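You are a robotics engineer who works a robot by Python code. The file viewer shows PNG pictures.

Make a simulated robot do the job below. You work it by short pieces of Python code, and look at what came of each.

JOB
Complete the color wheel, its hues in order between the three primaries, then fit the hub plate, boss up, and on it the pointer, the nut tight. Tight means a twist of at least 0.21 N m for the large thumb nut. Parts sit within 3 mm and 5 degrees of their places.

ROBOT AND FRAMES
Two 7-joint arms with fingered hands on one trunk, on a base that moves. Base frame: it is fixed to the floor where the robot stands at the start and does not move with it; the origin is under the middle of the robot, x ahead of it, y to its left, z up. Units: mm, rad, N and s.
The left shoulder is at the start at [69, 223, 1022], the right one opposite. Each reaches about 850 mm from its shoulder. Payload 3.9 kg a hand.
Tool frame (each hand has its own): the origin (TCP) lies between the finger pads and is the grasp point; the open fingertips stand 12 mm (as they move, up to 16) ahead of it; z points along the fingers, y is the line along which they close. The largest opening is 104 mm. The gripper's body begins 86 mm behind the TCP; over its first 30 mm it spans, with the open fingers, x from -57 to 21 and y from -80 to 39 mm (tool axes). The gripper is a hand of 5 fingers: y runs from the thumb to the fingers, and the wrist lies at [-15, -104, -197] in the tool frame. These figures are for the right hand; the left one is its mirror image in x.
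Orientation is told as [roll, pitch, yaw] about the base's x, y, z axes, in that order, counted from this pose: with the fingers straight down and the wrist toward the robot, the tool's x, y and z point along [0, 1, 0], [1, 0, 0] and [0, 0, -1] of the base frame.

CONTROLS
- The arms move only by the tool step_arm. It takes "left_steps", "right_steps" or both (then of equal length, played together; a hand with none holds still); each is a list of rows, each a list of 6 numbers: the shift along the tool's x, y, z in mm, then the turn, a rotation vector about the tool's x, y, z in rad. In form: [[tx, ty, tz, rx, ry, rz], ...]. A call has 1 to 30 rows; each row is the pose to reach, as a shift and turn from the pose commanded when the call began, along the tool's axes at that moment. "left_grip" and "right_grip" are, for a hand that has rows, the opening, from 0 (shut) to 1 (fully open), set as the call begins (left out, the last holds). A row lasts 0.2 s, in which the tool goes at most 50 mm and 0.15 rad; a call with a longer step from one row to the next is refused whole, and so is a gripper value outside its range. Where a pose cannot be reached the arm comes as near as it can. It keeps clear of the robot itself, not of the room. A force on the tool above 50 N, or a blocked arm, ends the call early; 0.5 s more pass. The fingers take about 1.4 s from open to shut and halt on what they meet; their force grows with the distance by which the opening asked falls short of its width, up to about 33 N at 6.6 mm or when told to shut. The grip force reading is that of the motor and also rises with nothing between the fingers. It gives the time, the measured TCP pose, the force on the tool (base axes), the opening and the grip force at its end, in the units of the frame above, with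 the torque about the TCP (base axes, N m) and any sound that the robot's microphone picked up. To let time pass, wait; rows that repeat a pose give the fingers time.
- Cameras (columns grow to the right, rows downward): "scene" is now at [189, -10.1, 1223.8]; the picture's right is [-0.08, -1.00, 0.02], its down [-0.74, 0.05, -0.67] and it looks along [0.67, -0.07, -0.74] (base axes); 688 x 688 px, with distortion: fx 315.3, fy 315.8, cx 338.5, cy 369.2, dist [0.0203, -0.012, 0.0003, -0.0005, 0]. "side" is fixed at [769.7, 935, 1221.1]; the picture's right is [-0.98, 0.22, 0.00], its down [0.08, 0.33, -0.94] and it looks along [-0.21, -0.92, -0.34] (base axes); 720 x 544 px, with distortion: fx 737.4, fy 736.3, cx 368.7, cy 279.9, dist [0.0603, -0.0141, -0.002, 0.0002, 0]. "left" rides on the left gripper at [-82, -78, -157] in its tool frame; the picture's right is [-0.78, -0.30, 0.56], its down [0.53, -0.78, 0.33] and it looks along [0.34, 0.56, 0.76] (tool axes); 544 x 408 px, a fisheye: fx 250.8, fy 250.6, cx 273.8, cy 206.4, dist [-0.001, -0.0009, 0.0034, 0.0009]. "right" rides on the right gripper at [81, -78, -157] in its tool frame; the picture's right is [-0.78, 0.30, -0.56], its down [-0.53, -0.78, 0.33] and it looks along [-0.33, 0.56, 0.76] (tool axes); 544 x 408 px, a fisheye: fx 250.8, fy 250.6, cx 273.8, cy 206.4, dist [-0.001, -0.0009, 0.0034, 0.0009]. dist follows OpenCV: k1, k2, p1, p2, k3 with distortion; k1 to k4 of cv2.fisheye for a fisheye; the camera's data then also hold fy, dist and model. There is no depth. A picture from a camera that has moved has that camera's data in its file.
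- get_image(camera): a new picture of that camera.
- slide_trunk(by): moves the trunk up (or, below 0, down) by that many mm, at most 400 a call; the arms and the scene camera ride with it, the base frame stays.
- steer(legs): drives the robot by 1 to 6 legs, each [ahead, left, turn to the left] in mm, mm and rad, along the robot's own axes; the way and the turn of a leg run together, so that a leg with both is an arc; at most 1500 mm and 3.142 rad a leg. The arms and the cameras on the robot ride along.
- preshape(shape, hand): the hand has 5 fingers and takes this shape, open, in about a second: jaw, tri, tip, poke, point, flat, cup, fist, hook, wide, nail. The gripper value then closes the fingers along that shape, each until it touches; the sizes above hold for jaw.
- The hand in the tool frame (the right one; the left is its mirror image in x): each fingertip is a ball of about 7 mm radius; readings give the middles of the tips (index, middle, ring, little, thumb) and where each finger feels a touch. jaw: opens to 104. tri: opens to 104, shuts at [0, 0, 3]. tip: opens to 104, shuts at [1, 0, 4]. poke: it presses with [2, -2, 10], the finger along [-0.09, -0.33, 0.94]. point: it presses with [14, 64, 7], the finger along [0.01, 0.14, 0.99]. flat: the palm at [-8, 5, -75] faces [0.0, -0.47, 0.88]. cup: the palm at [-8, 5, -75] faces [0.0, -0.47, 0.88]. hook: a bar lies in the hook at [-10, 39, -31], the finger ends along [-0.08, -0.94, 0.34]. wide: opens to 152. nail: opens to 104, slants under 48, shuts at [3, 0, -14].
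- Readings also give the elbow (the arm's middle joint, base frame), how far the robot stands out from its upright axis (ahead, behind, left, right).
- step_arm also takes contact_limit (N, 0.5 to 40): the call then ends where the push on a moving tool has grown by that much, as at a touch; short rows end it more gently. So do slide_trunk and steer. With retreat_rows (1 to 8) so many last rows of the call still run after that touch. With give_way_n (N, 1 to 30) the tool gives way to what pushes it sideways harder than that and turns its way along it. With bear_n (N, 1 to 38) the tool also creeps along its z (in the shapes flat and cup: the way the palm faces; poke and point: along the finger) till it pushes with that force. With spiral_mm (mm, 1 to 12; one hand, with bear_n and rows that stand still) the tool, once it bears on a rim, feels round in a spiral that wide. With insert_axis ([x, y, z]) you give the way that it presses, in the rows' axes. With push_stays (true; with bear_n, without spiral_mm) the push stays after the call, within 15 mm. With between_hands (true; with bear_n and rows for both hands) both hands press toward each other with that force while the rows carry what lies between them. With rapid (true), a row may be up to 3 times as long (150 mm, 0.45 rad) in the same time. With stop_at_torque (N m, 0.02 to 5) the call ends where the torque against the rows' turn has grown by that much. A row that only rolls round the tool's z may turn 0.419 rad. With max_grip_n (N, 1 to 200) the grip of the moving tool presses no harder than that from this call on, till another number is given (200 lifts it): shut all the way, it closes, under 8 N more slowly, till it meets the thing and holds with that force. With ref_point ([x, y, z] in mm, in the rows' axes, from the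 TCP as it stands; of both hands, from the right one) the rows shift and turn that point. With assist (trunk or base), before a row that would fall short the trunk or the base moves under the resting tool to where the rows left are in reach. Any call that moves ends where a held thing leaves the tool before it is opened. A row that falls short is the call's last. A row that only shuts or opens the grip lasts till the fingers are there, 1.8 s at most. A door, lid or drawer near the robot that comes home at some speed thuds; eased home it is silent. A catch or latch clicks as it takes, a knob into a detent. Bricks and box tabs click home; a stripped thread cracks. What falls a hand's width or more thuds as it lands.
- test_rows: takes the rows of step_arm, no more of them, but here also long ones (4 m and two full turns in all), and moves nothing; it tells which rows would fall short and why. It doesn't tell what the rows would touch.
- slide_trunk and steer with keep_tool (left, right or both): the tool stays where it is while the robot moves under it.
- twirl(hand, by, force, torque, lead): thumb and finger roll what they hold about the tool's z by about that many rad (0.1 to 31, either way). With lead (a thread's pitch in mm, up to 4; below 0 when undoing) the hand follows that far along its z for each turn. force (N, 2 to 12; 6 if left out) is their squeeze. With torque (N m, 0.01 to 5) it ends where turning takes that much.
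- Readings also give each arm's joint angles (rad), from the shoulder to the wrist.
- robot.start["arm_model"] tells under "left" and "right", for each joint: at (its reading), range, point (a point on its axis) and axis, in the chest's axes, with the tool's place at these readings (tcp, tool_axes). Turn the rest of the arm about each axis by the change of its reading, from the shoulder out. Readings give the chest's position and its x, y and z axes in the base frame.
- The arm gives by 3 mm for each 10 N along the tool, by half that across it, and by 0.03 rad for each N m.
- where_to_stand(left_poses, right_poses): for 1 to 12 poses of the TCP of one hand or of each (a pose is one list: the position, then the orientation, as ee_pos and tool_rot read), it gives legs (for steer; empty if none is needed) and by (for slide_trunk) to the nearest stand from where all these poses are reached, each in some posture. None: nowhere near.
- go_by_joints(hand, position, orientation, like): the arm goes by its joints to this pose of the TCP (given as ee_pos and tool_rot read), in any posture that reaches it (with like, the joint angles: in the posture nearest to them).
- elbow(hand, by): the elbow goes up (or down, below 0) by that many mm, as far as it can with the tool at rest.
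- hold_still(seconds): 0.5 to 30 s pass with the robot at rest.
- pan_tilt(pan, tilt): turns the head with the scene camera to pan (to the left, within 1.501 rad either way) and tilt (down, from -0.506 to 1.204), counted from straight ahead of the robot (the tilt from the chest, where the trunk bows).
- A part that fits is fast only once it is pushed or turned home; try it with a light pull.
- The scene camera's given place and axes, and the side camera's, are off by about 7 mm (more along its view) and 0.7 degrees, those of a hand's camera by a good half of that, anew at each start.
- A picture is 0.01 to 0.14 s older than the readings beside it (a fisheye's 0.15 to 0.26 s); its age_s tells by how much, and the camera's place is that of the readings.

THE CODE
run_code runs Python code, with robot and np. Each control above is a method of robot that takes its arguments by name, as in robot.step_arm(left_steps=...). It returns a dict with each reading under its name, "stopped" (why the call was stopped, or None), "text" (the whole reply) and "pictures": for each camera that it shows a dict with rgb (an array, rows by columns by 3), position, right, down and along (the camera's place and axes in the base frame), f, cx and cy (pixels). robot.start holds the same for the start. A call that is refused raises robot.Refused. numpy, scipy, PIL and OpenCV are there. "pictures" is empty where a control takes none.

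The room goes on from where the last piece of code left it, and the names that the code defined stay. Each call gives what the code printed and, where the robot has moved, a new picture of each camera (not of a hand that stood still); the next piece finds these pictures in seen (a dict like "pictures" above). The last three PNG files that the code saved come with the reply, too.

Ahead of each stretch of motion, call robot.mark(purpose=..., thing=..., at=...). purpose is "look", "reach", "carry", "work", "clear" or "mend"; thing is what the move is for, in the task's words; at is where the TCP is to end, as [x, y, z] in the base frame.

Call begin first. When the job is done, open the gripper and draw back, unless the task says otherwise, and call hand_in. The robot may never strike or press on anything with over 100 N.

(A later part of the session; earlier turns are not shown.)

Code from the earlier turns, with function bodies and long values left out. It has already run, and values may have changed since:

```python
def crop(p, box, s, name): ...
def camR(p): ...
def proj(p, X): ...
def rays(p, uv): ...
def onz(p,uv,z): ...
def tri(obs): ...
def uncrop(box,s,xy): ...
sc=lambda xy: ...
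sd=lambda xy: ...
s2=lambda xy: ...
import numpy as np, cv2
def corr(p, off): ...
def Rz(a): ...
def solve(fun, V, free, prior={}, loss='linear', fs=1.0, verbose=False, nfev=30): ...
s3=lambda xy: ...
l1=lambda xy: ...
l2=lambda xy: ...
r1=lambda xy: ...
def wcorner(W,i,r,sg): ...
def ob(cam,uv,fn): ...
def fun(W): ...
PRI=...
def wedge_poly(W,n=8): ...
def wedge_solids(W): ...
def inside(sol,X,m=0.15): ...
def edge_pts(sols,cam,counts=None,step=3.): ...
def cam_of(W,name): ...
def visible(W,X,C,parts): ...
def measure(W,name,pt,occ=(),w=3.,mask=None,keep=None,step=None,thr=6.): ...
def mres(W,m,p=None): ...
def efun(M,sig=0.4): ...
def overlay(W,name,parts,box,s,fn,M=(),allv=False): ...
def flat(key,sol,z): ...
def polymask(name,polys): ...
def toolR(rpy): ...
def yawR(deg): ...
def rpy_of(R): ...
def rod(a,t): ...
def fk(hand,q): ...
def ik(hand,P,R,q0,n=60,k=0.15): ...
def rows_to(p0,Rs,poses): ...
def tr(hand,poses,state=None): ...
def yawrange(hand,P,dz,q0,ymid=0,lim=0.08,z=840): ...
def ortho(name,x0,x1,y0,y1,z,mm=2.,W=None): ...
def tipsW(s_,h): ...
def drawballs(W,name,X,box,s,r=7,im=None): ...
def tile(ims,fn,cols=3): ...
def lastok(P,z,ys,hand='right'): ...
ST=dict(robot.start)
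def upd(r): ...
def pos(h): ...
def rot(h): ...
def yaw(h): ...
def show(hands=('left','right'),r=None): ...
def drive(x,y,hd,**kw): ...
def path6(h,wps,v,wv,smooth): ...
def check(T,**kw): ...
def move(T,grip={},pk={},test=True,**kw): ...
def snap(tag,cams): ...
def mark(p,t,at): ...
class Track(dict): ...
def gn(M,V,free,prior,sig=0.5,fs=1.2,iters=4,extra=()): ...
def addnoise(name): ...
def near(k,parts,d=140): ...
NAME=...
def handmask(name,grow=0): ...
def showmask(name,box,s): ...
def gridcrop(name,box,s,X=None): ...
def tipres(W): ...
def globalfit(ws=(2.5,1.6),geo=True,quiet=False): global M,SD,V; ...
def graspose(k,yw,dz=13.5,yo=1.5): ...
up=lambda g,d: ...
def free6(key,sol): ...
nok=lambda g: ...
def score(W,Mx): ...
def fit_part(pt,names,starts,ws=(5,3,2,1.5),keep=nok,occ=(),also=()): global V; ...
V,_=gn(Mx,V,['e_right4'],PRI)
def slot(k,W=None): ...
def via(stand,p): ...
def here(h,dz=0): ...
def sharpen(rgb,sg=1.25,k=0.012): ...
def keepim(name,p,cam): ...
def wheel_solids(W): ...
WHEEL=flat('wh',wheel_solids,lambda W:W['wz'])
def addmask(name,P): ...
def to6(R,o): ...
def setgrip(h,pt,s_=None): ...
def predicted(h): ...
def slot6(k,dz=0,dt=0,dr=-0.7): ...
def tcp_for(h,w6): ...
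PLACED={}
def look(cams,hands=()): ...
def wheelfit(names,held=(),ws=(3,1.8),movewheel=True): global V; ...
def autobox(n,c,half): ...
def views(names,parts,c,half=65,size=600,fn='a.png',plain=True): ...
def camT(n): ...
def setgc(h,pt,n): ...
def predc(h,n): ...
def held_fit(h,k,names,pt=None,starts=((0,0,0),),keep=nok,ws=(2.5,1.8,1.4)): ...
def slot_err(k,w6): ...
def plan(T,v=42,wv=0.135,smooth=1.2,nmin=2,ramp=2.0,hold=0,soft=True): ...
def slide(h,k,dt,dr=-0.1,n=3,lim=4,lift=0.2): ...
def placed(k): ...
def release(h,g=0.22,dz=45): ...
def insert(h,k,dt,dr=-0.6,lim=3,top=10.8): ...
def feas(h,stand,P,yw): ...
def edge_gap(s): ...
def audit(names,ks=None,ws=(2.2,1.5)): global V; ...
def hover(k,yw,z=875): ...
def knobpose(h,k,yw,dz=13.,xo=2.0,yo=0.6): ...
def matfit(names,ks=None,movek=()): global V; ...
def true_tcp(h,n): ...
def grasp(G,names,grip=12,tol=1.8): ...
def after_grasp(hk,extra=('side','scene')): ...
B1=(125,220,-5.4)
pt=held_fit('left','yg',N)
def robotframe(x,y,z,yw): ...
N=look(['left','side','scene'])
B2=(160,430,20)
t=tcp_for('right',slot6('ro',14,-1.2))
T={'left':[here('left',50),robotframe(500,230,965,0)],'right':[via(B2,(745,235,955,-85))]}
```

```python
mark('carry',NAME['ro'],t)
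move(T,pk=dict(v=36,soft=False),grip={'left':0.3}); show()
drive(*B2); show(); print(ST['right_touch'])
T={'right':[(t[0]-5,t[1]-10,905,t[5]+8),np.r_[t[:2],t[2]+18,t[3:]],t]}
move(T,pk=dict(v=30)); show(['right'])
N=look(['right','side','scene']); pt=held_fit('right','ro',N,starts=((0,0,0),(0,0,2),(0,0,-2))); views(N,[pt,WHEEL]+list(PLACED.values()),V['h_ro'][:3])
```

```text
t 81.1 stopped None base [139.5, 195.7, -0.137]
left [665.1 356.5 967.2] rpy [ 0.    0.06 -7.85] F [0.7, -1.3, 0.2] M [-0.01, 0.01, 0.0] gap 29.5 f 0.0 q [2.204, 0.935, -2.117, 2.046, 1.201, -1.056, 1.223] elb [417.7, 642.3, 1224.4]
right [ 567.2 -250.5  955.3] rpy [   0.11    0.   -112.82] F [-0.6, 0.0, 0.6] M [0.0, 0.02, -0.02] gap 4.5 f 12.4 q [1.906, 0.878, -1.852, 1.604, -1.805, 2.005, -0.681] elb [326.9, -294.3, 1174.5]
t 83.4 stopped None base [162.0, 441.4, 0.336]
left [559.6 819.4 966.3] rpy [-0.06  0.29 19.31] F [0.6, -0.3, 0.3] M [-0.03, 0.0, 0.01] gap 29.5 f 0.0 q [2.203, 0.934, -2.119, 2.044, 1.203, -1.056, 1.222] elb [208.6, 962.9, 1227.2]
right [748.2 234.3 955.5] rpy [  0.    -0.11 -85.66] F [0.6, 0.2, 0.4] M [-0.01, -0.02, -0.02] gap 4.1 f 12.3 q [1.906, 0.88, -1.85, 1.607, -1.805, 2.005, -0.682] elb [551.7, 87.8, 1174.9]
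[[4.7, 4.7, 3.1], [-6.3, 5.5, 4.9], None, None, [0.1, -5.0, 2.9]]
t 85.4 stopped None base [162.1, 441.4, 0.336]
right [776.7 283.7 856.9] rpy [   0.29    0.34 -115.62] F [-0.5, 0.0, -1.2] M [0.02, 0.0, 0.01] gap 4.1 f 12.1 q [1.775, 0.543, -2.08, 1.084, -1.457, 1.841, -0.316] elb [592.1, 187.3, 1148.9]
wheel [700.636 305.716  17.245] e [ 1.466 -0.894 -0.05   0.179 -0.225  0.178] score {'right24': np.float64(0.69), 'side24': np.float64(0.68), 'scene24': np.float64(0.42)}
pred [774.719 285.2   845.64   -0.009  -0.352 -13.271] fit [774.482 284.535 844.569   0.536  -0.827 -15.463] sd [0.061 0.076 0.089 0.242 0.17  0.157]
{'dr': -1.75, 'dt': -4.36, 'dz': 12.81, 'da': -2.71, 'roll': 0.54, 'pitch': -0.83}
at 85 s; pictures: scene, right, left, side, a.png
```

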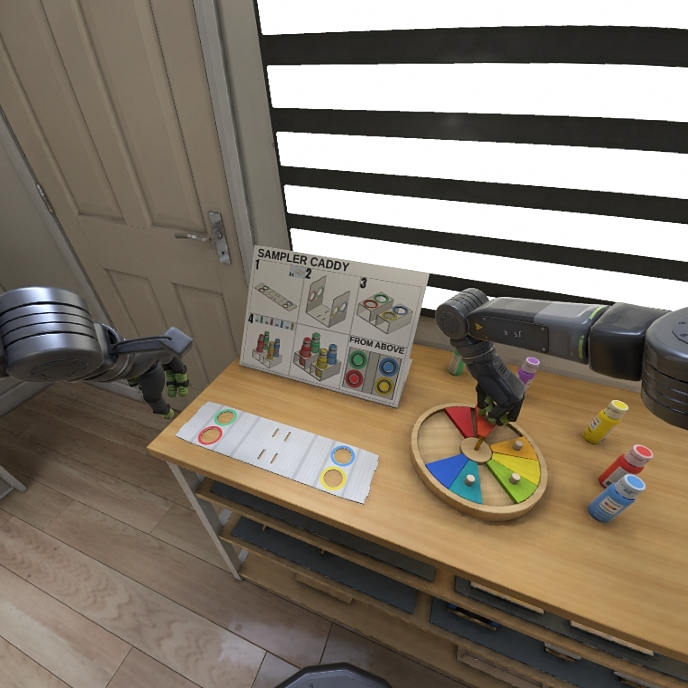

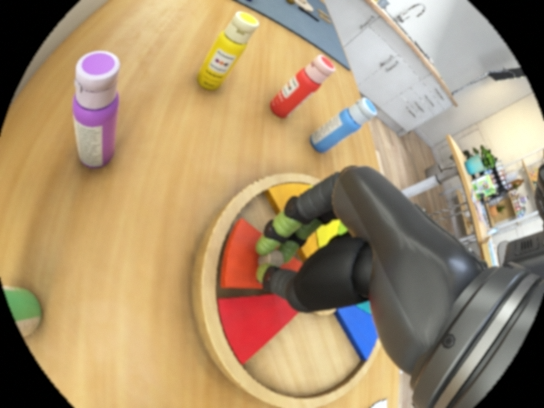

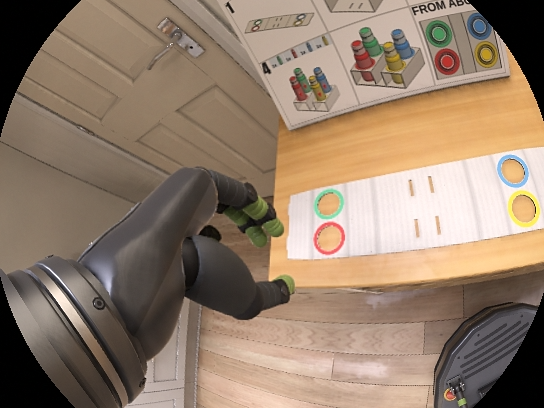

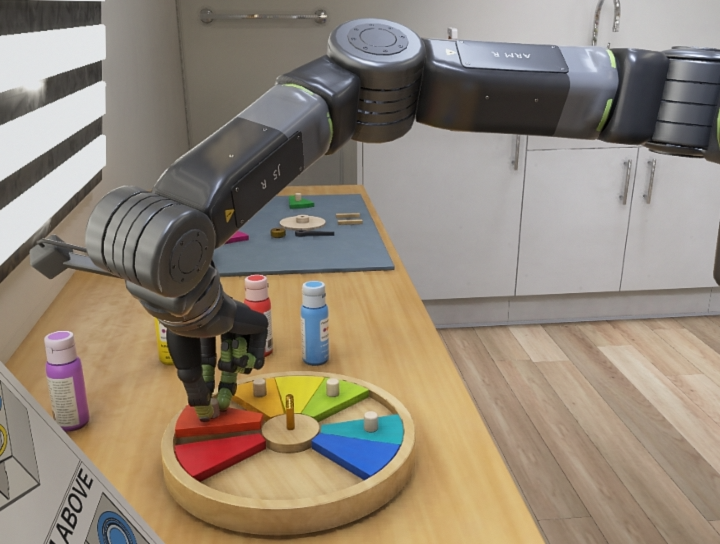

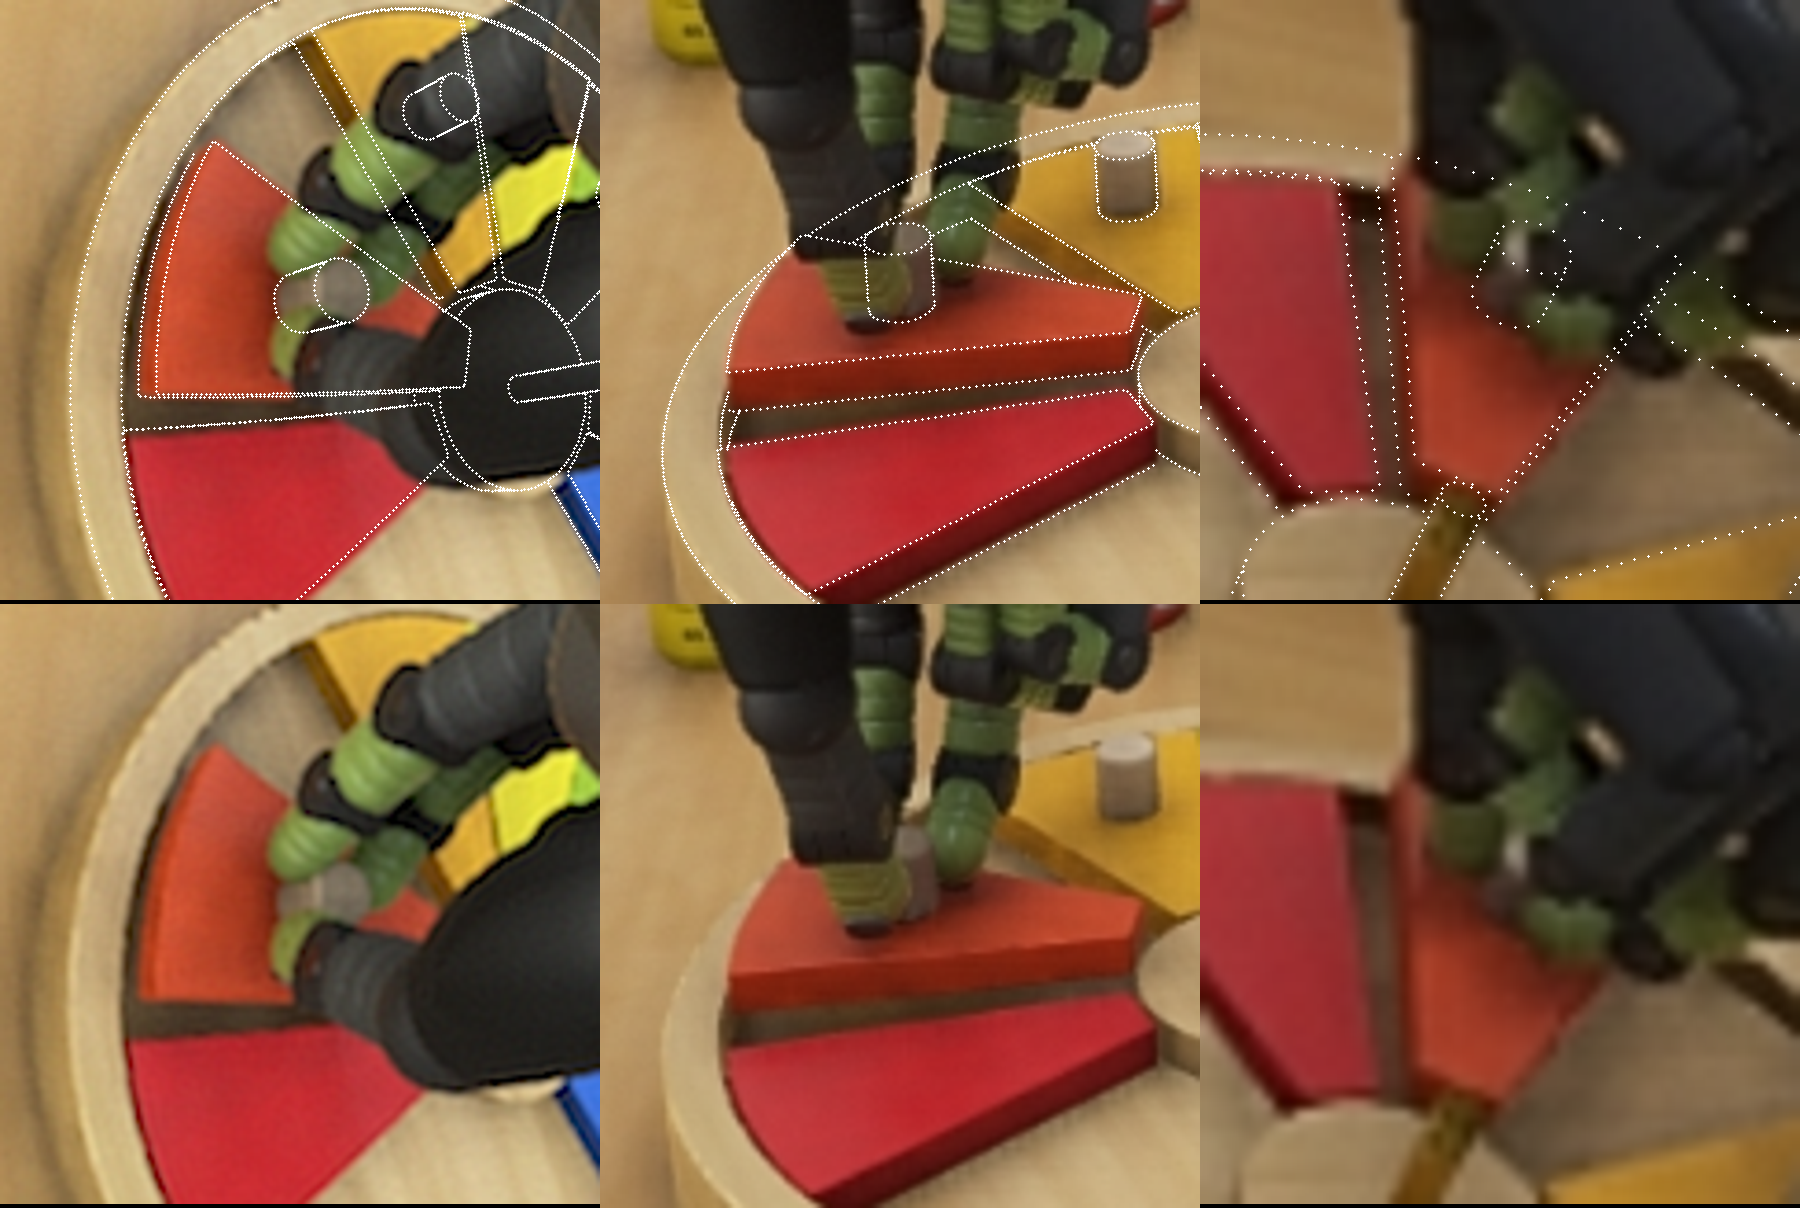

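```python
insert('right','ro',-0.9)
N=look(['right','side','scene']); pt=held_fit('right','ro',N); views(N,[pt,WHEEL]+list(PLACED.values()),V['h_ro'][:3])
```

```text
t 87.3 stopped stopped in row 6 (right hand): the force on the tool changed by as much as was asked; the commanded pose now lies on the row's line, as far along as the tool got base [162.1, 441.4, 0.336]
right [778.5 288.9 846.7] rpy [  -0.23   -0.8  -113.67] F [0.0, -0.7, 0.3] M [0.02, -0.02, 0.0] gap 4.1 f 12.3 q [1.745, 0.51, -2.087, 1.04, -1.473, 1.834, -0.36] elb [594.7, 204.1, 1140.8]
wheel [700.625 305.778  17.245] e [ 0.526  0.072 -0.379  0.181  0.102 -0.109] score {'right25': np.float64(0.77), 'side25': np.float64(0.64), 'scene25': np.float64(0.35)}
pred [778.556 289.541 833.595  -0.418   0.241 -13.441] fit [778.535 289.019 833.162  -1.822   0.985 -13.341] sd [0.067 0.087 0.096 0.243 0.177 0.191]
{'dr': 1.24, 'dt': 0.86, 'dz': 1.4, 'da': -0.59, 'roll': -1.82, 'pitch': 0.98}
at 87 s; pictures: scene, right, side, a.png
```

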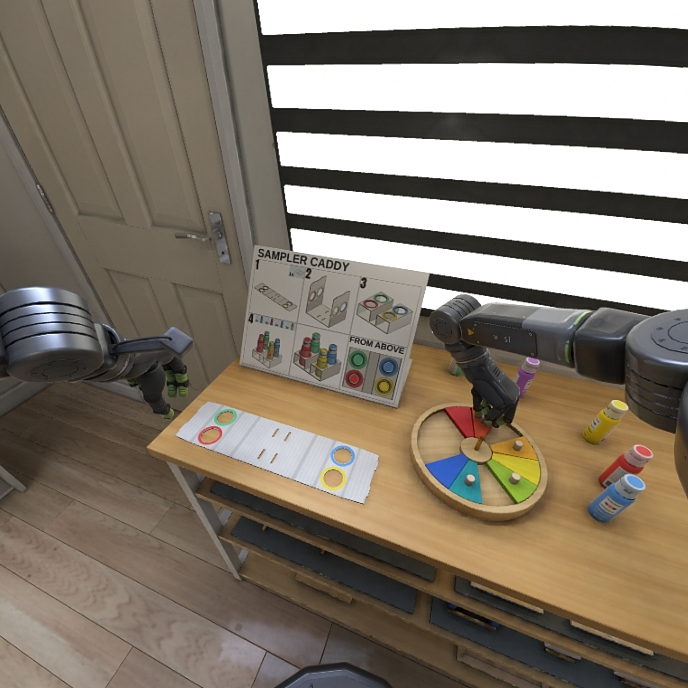

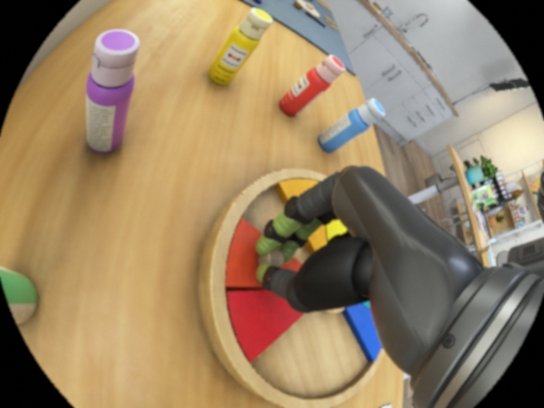

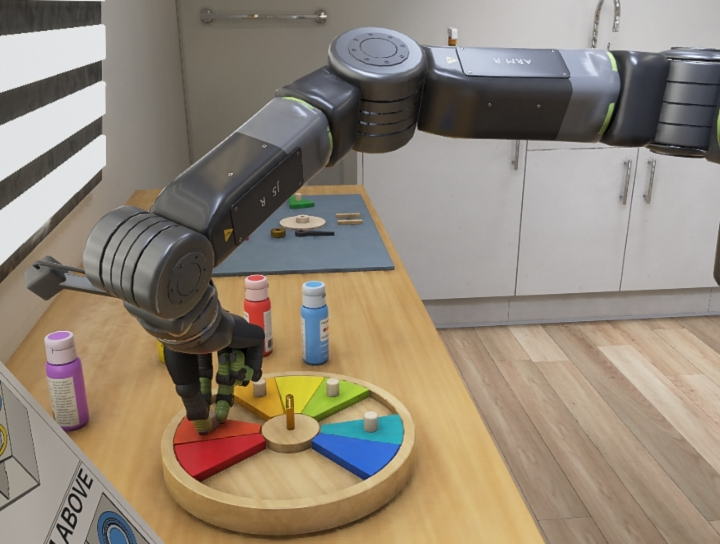

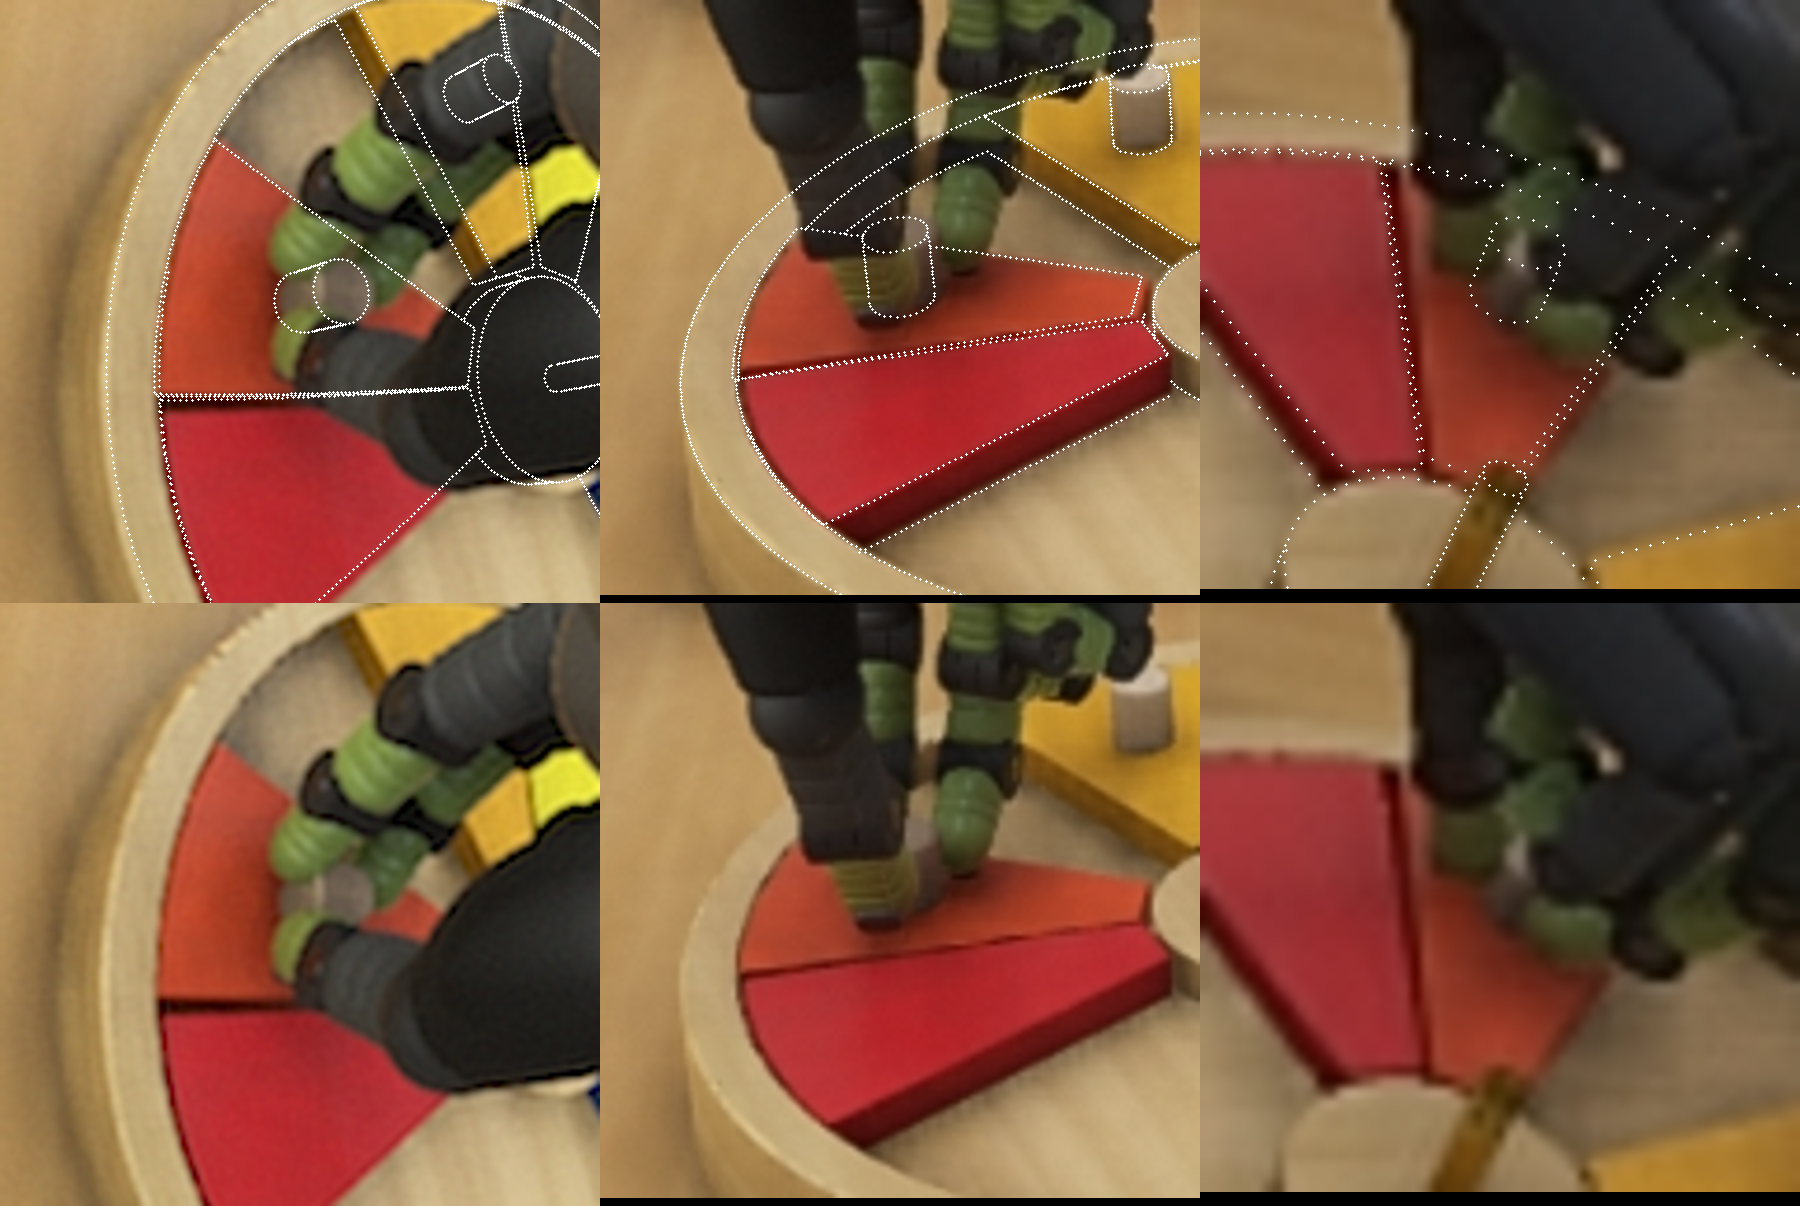

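```python
def seated_fit(h,k,names):
    global V
    key='h_'+k; pt=free6(key,wedge_solids); b=V[key].copy(); b[2]=slot6(k)[2]; b[3:5]=0
    PRI[key]=(b,np.array([3,3,.05,.05,.05,5])); u=Rz(np.radians(b[5]))[:,1]
    sc_,sd_,Mx=fit_part(pt,names,[b+np.r_[u*d,0,0,0] for d in(-1.5,0,1.5)],ws=(2.2,1.6,1.3),occ=[WHEEL]+list(PLACED.values()),keep=None)
    print('seated',{m['name']:round(float(score(V,[m])),2) for m in Mx},slot_err(k,V[key])); setgrip(h,pt); return pt
pt=seated_fit('right','ro',N)
e=slot_err('ro',V['h_ro'])
mark('work',NAME['ro'],tcp_for('right',slot6('ro',0,1)))
slide('right','ro',1.3,0.2); show(['right'])
N=look(['right','side','scene']); pt=held_fit('right','ro',N); pt=seated_fit('right','ro',N); views(N,[pt,WHEEL]+list(PLACED.values()),V['h_ro'][:3])
```

```text
seated {'right25': 0.68, 'side25': 0.41, 'scene25': 0.35} {'dr': 1.0, 'dt': 0.59, 'dz': 0.03, 'da': -0.51, 'roll': -0.01, 'pitch': -0.02}
t 88.8 stopped None base [162.1, 441.4, 0.336]
right [778.4 289.2 846. ] rpy [  -0.46   -0.74 -112.59] F [-0.4, 0.4, 0.1] M [-0.01, -0.01, 0.02] gap 3.7 f 11.7 q [1.749, 0.513, -2.089, 1.058, -1.48, 1.829, -0.368] elb [590.4, 202.9, 1142.0]
wheel [700.651 305.778  17.286] e [ 1.047 -1.075 -0.856  0.163 -0.25  -0.054] score {'right26': np.float64(0.75), 'side26': np.float64(0.63), 'scene26': np.float64(0.31)}
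pred [776.936 289.117 833.096  -1.455   0.68  -12.015] fit [777.981 289.218 833.301  -2.16    0.434 -12.689] sd [0.067 0.085 0.097 0.246 0.182 0.187]
{'dr': 0.63, 'dt': 0.86, 'dz': 1.54, 'da': 0.02, 'roll': -2.16, 'pitch': 0.43}
seated {'right26': 0.63, 'side26': 0.34, 'scene26': 0.31} {'dr': 0.15, 'dt': 0.59, 'dz': -0.01, 'da': -0.17, 'roll': 0.0, 'pitch': -0.01}
at 89 s; pictures: scene, side, a.png
```

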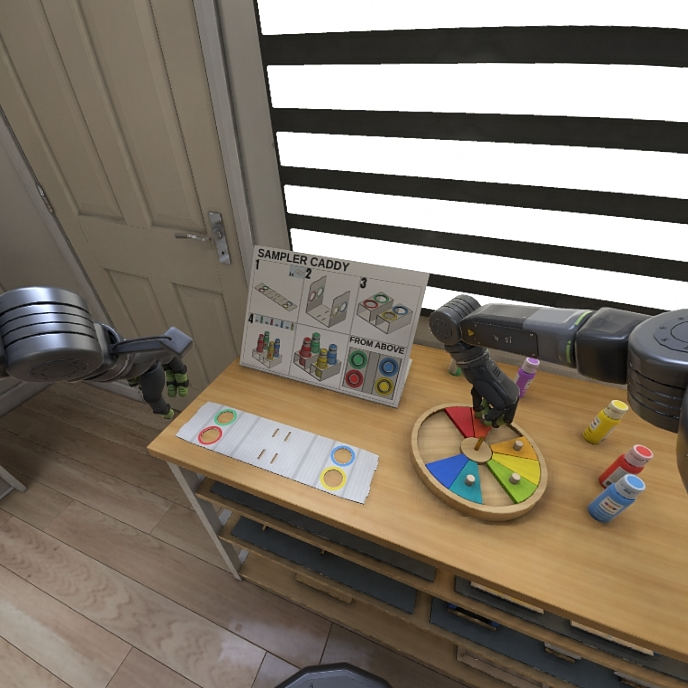

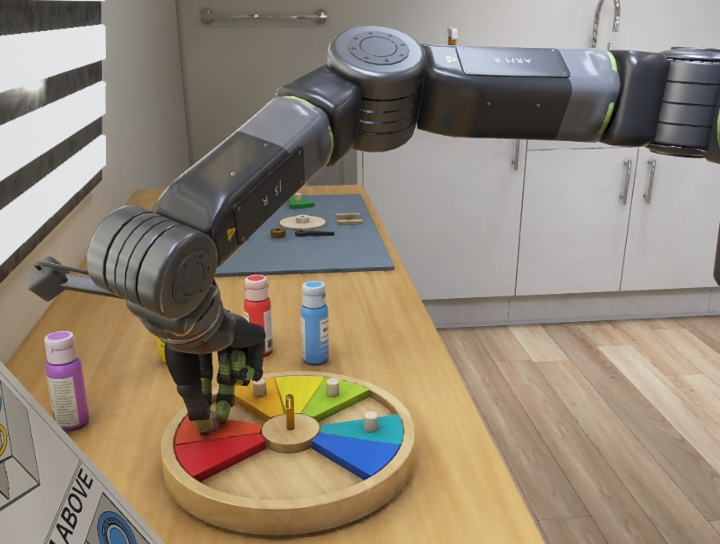

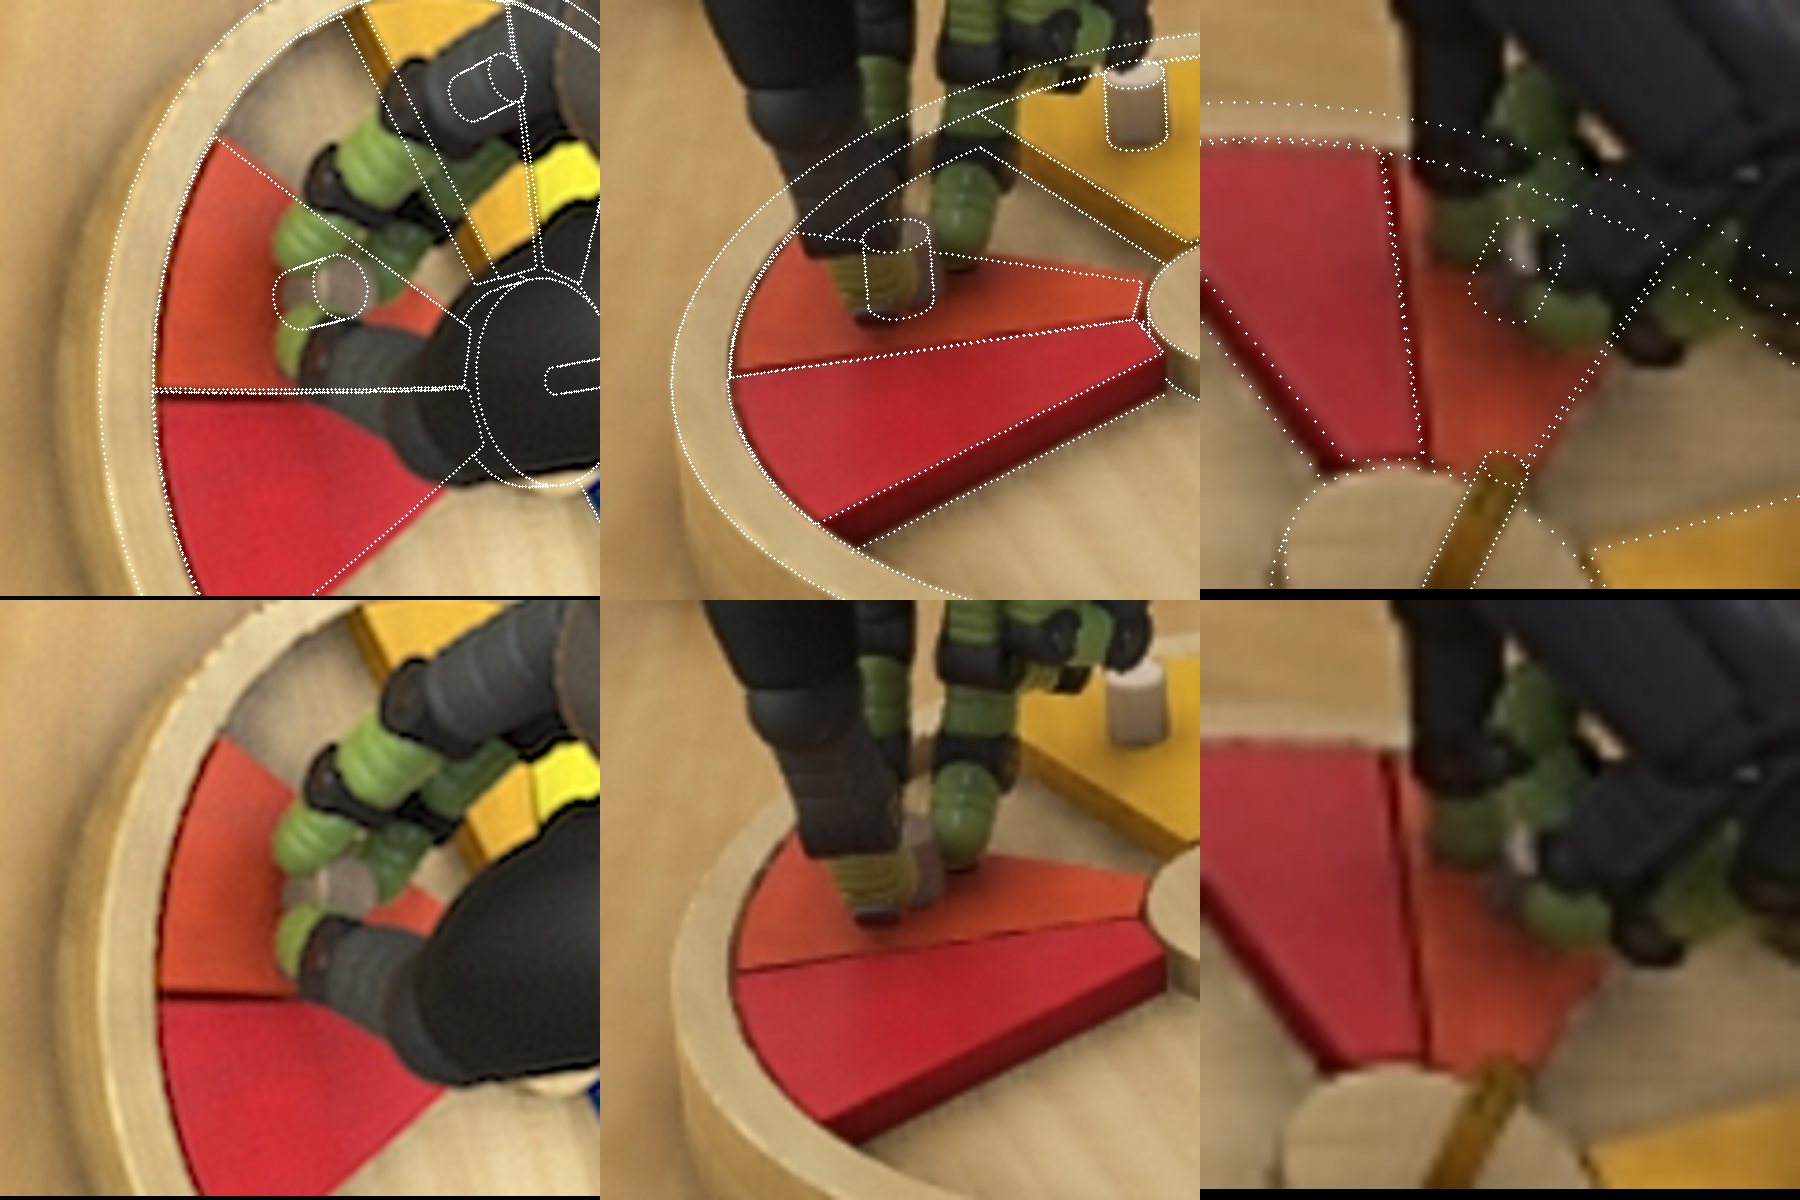

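```python
slide('right','ro',2.2,0.3,lift=0); show(['right'])
N=look(['right','side','scene']); pt=held_fit('right','ro',N); pt=seated_fit('right','ro',N)
mark('clear',NAME['ro'],pos('right')+[0,0,45])
release('right'); placed('ro'); show(['right'])
N=look(['right','side','scene']); audit(N)
views(N,[WHEEL]+list(PLACED.values()),slot('o')[:3],half=85,size=640)
```

```text
t 89.6 stopped None base [162.1, 441.4, 0.336]
right [779.7 289.7 845.2] rpy [  -0.17   -0.46 -110.7 ] F [-1.0, 1.4, 0.0] M [0.0, 0.01, 0.03] gap 4.1 f 11.9 q [1.754, 0.515, -2.091, 1.072, -1.496, 1.817, -0.384] elb [590.8, 199.7, 1146.3]
wheel [700.645 305.767  17.315] e [0.166 0.504 1.08  0.367 0.226 0.086] score {'right27': np.float64(0.84), 'side27': np.float64(0.66), 'scene27': np.float64(0.41)}
pred [778.674 289.742 831.224  -2.591   0.537 -10.976] fit [778.276 289.119 832.379  -2.381  -0.603 -11.773] sd [0.067 0.087 0.118 0.353 0.193 0.202]
{'dr': 0.94, 'dt': 0.81, 'dz': 0.62, 'da': 0.91, 'roll': -2.38, 'pitch': -0.6}
seated {'right27': 0.55, 'side27': 0.45, 'scene27': 0.51} {'dr': 0.81, 'dt': -0.22, 'dz': 0.06, 'da': 1.11, 'roll': -0.02, 'pitch': 0.0}
t 92.3 stopped None base [162.1, 441.4, 0.336]
right [777.7 289.4 890.3] rpy [  -0.17   -0.57 -110.75] F [0.7, -0.6, 0.3] M [0.03, -0.01, 0.01] gap 22.2 f 0.0 q [1.833, 0.538, -2.073, 1.112, -1.48, 1.894, -0.391] elb [589.2, 190.1, 1167.2]
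bg {'dr': 0.48, 'dt': -0.27, 'dz': 0.0, 'da': -0.55, 'roll': 0.0, 'pitch': 0.0}
yo {'dr': 0.23, 'dt': -0.02, 'dz': 0.0, 'da': -1.31, 'roll': 0.0, 'pitch': 0.0}
yg {'dr': -0.36, 'dt': 1.03, 'dz': 0.0, 'da': -0.66, 'roll': 0.0, 'pitch': 0.0}
ro {'dr': 0.48, 'dt': -0.02, 'dz': 0.0, 'da': 0.74, 'roll': 0.0, 'pitch': 0.0}
at 92 s; pictures: scene, right, side, a.png
```

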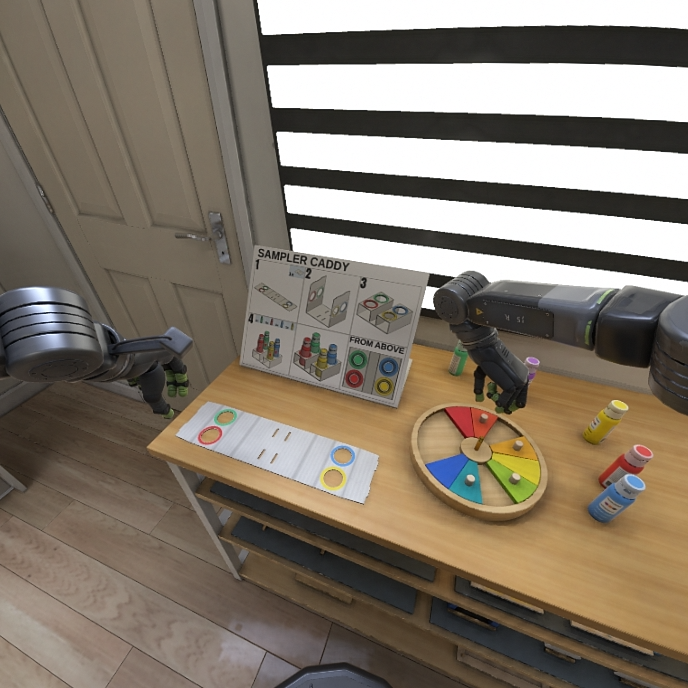

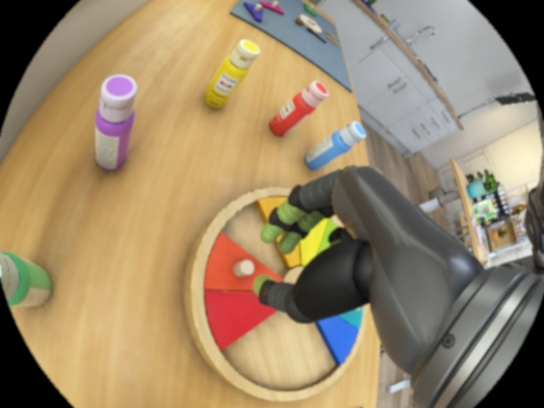

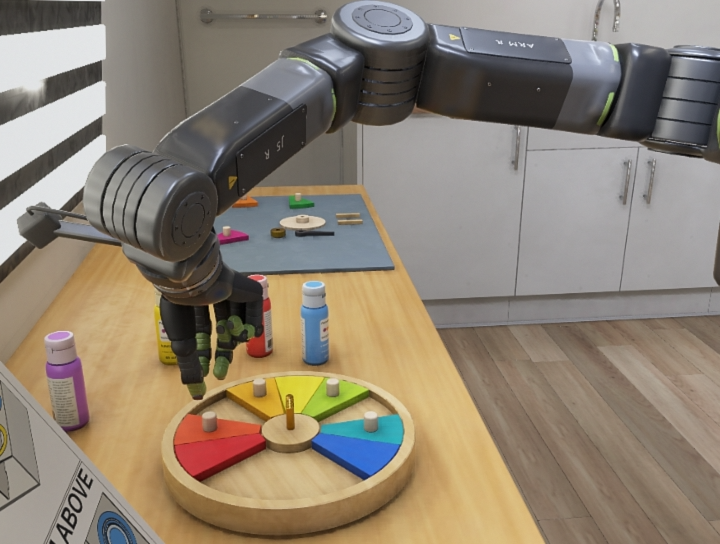

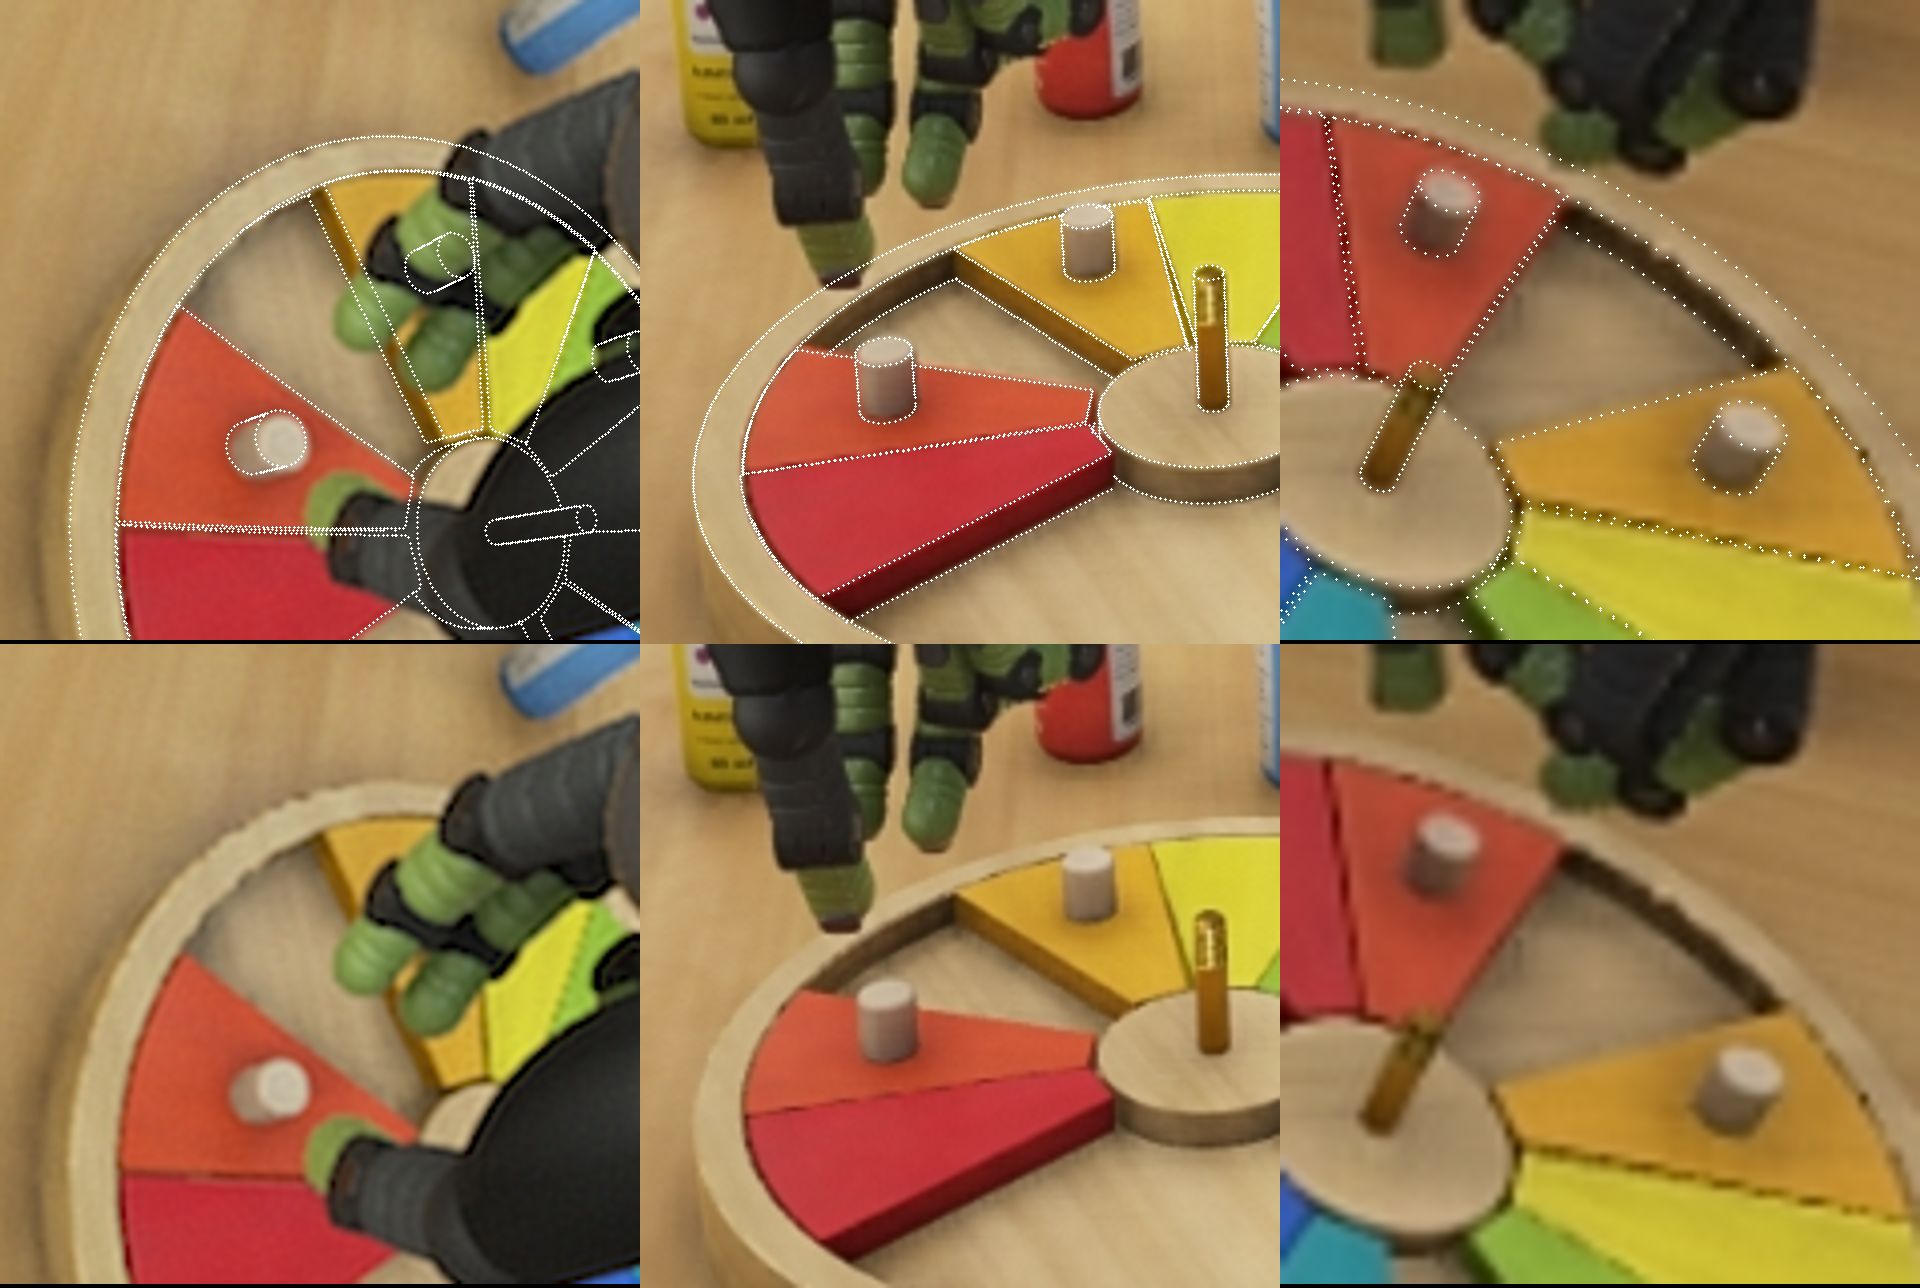

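```python
A3=(78,-510,-10); print(edge_gap(A3))
for h,k,y in[('left','bv',55),('right','o',20)]: print(' ',k,feas(h,A3,(*V['w_'+k][:2],835),y))
for stand,L in [((140,240,-8),[('left','bv',-124)]),((155,400,20),[('right','o',-113)]),((155,370,15),[('right','o',-113),('left','bv',-124)]),((150,330,15),[('right','o',-113),('left','bv',-124)])]:
    print(stand,edge_gap(stand))
    for h,k,y in L: print(' ',k,feas(h,stand,(*slot(k)[:2],865),y))
T={'right':[(760,280,940,-95),via(A3,(620,-700,965,-5))]}
print(T,check(T))
print(check({'right':T['right']+[via(A3,hover('o',20,835))],'left':[via(A3,hover('bv',55,835))]}))
```

```text
63.03552500000001
  bv left yaw 55: err 0 margin 0.34 q [ 1.23  0.42 -0.97  1.01  0.37 -1.67  1.5 ] elbow [ 449. -223. 1006.] wrist [ 705. -383. 1032.] reach 570
  o right yaw 20: err 0 margin 0.39 q [ 1.61  0.46 -1.8   1.34 -1.87  0.73 -2.61] elbow [ 347. -908. 1107.] wrist [ 583. -733. 1032.] reach 519
(140, 240, -8) 72.24390000000005
  bv left yaw -124: err 0 margin 0.35 q [ 1.32  0.66 -1.14  1.17  1.88 -1.65 -1.52] elbow [ 486.  609. 1040.] wrist [ 748.  459. 1062.] reach 548
(155, 400, 20) 72.44300000000004
  o right yaw -113: err 0 margin 0.14 q [ 1.79  0.57 -2.06  1.16 -1.48  1.86 -0.31] elbow [ 581.  150. 1153.] wrist [ 785.  355. 1062.] reach 550
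(155, 370, 15) 69.60582499999998
  o right yaw -113: err 0 margin 0.13 q [ 1.75  0.34 -2.05  0.96 -1.46  1.88 -0.37] elbow [ 569.  159. 1145.] wrist [ 785.  355. 1062.] reach 577
  bv left yaw -124: err 12 margin 0.03 q [ 1.45 -0.37 -0.91  0.29  1.44 -1.73 -1.77] elbow [ 448.  547. 1075.] wrist [ 739.  462. 1065.] reach 629
(150, 330, 15) 70.80042500000002
  o right yaw -113: err 0 margin 0.10 q [ 1.72  0.21 -2.02  0.8  -1.45  1.9  -0.4 ] elbow [ 563.  161. 1135.] wrist [ 785.  355. 1062.] reach 596
  bv left yaw -124: err 8 margin 0.08 q [ 1.47 -0.33 -0.88  0.24  1.41 -1.76 -1.85] elbow [ 445.  522. 1079.] wrist [ 742.  461. 1063.] reach 630
{'right': [(760, 280, 940, -95), (np.float64(727.8284823629348), np.float64(540.4721163765596), 965, np.float64(24.25138191639566))]} every row is in reach
every row is in reach
at 92 s; pictures: scene, side
```

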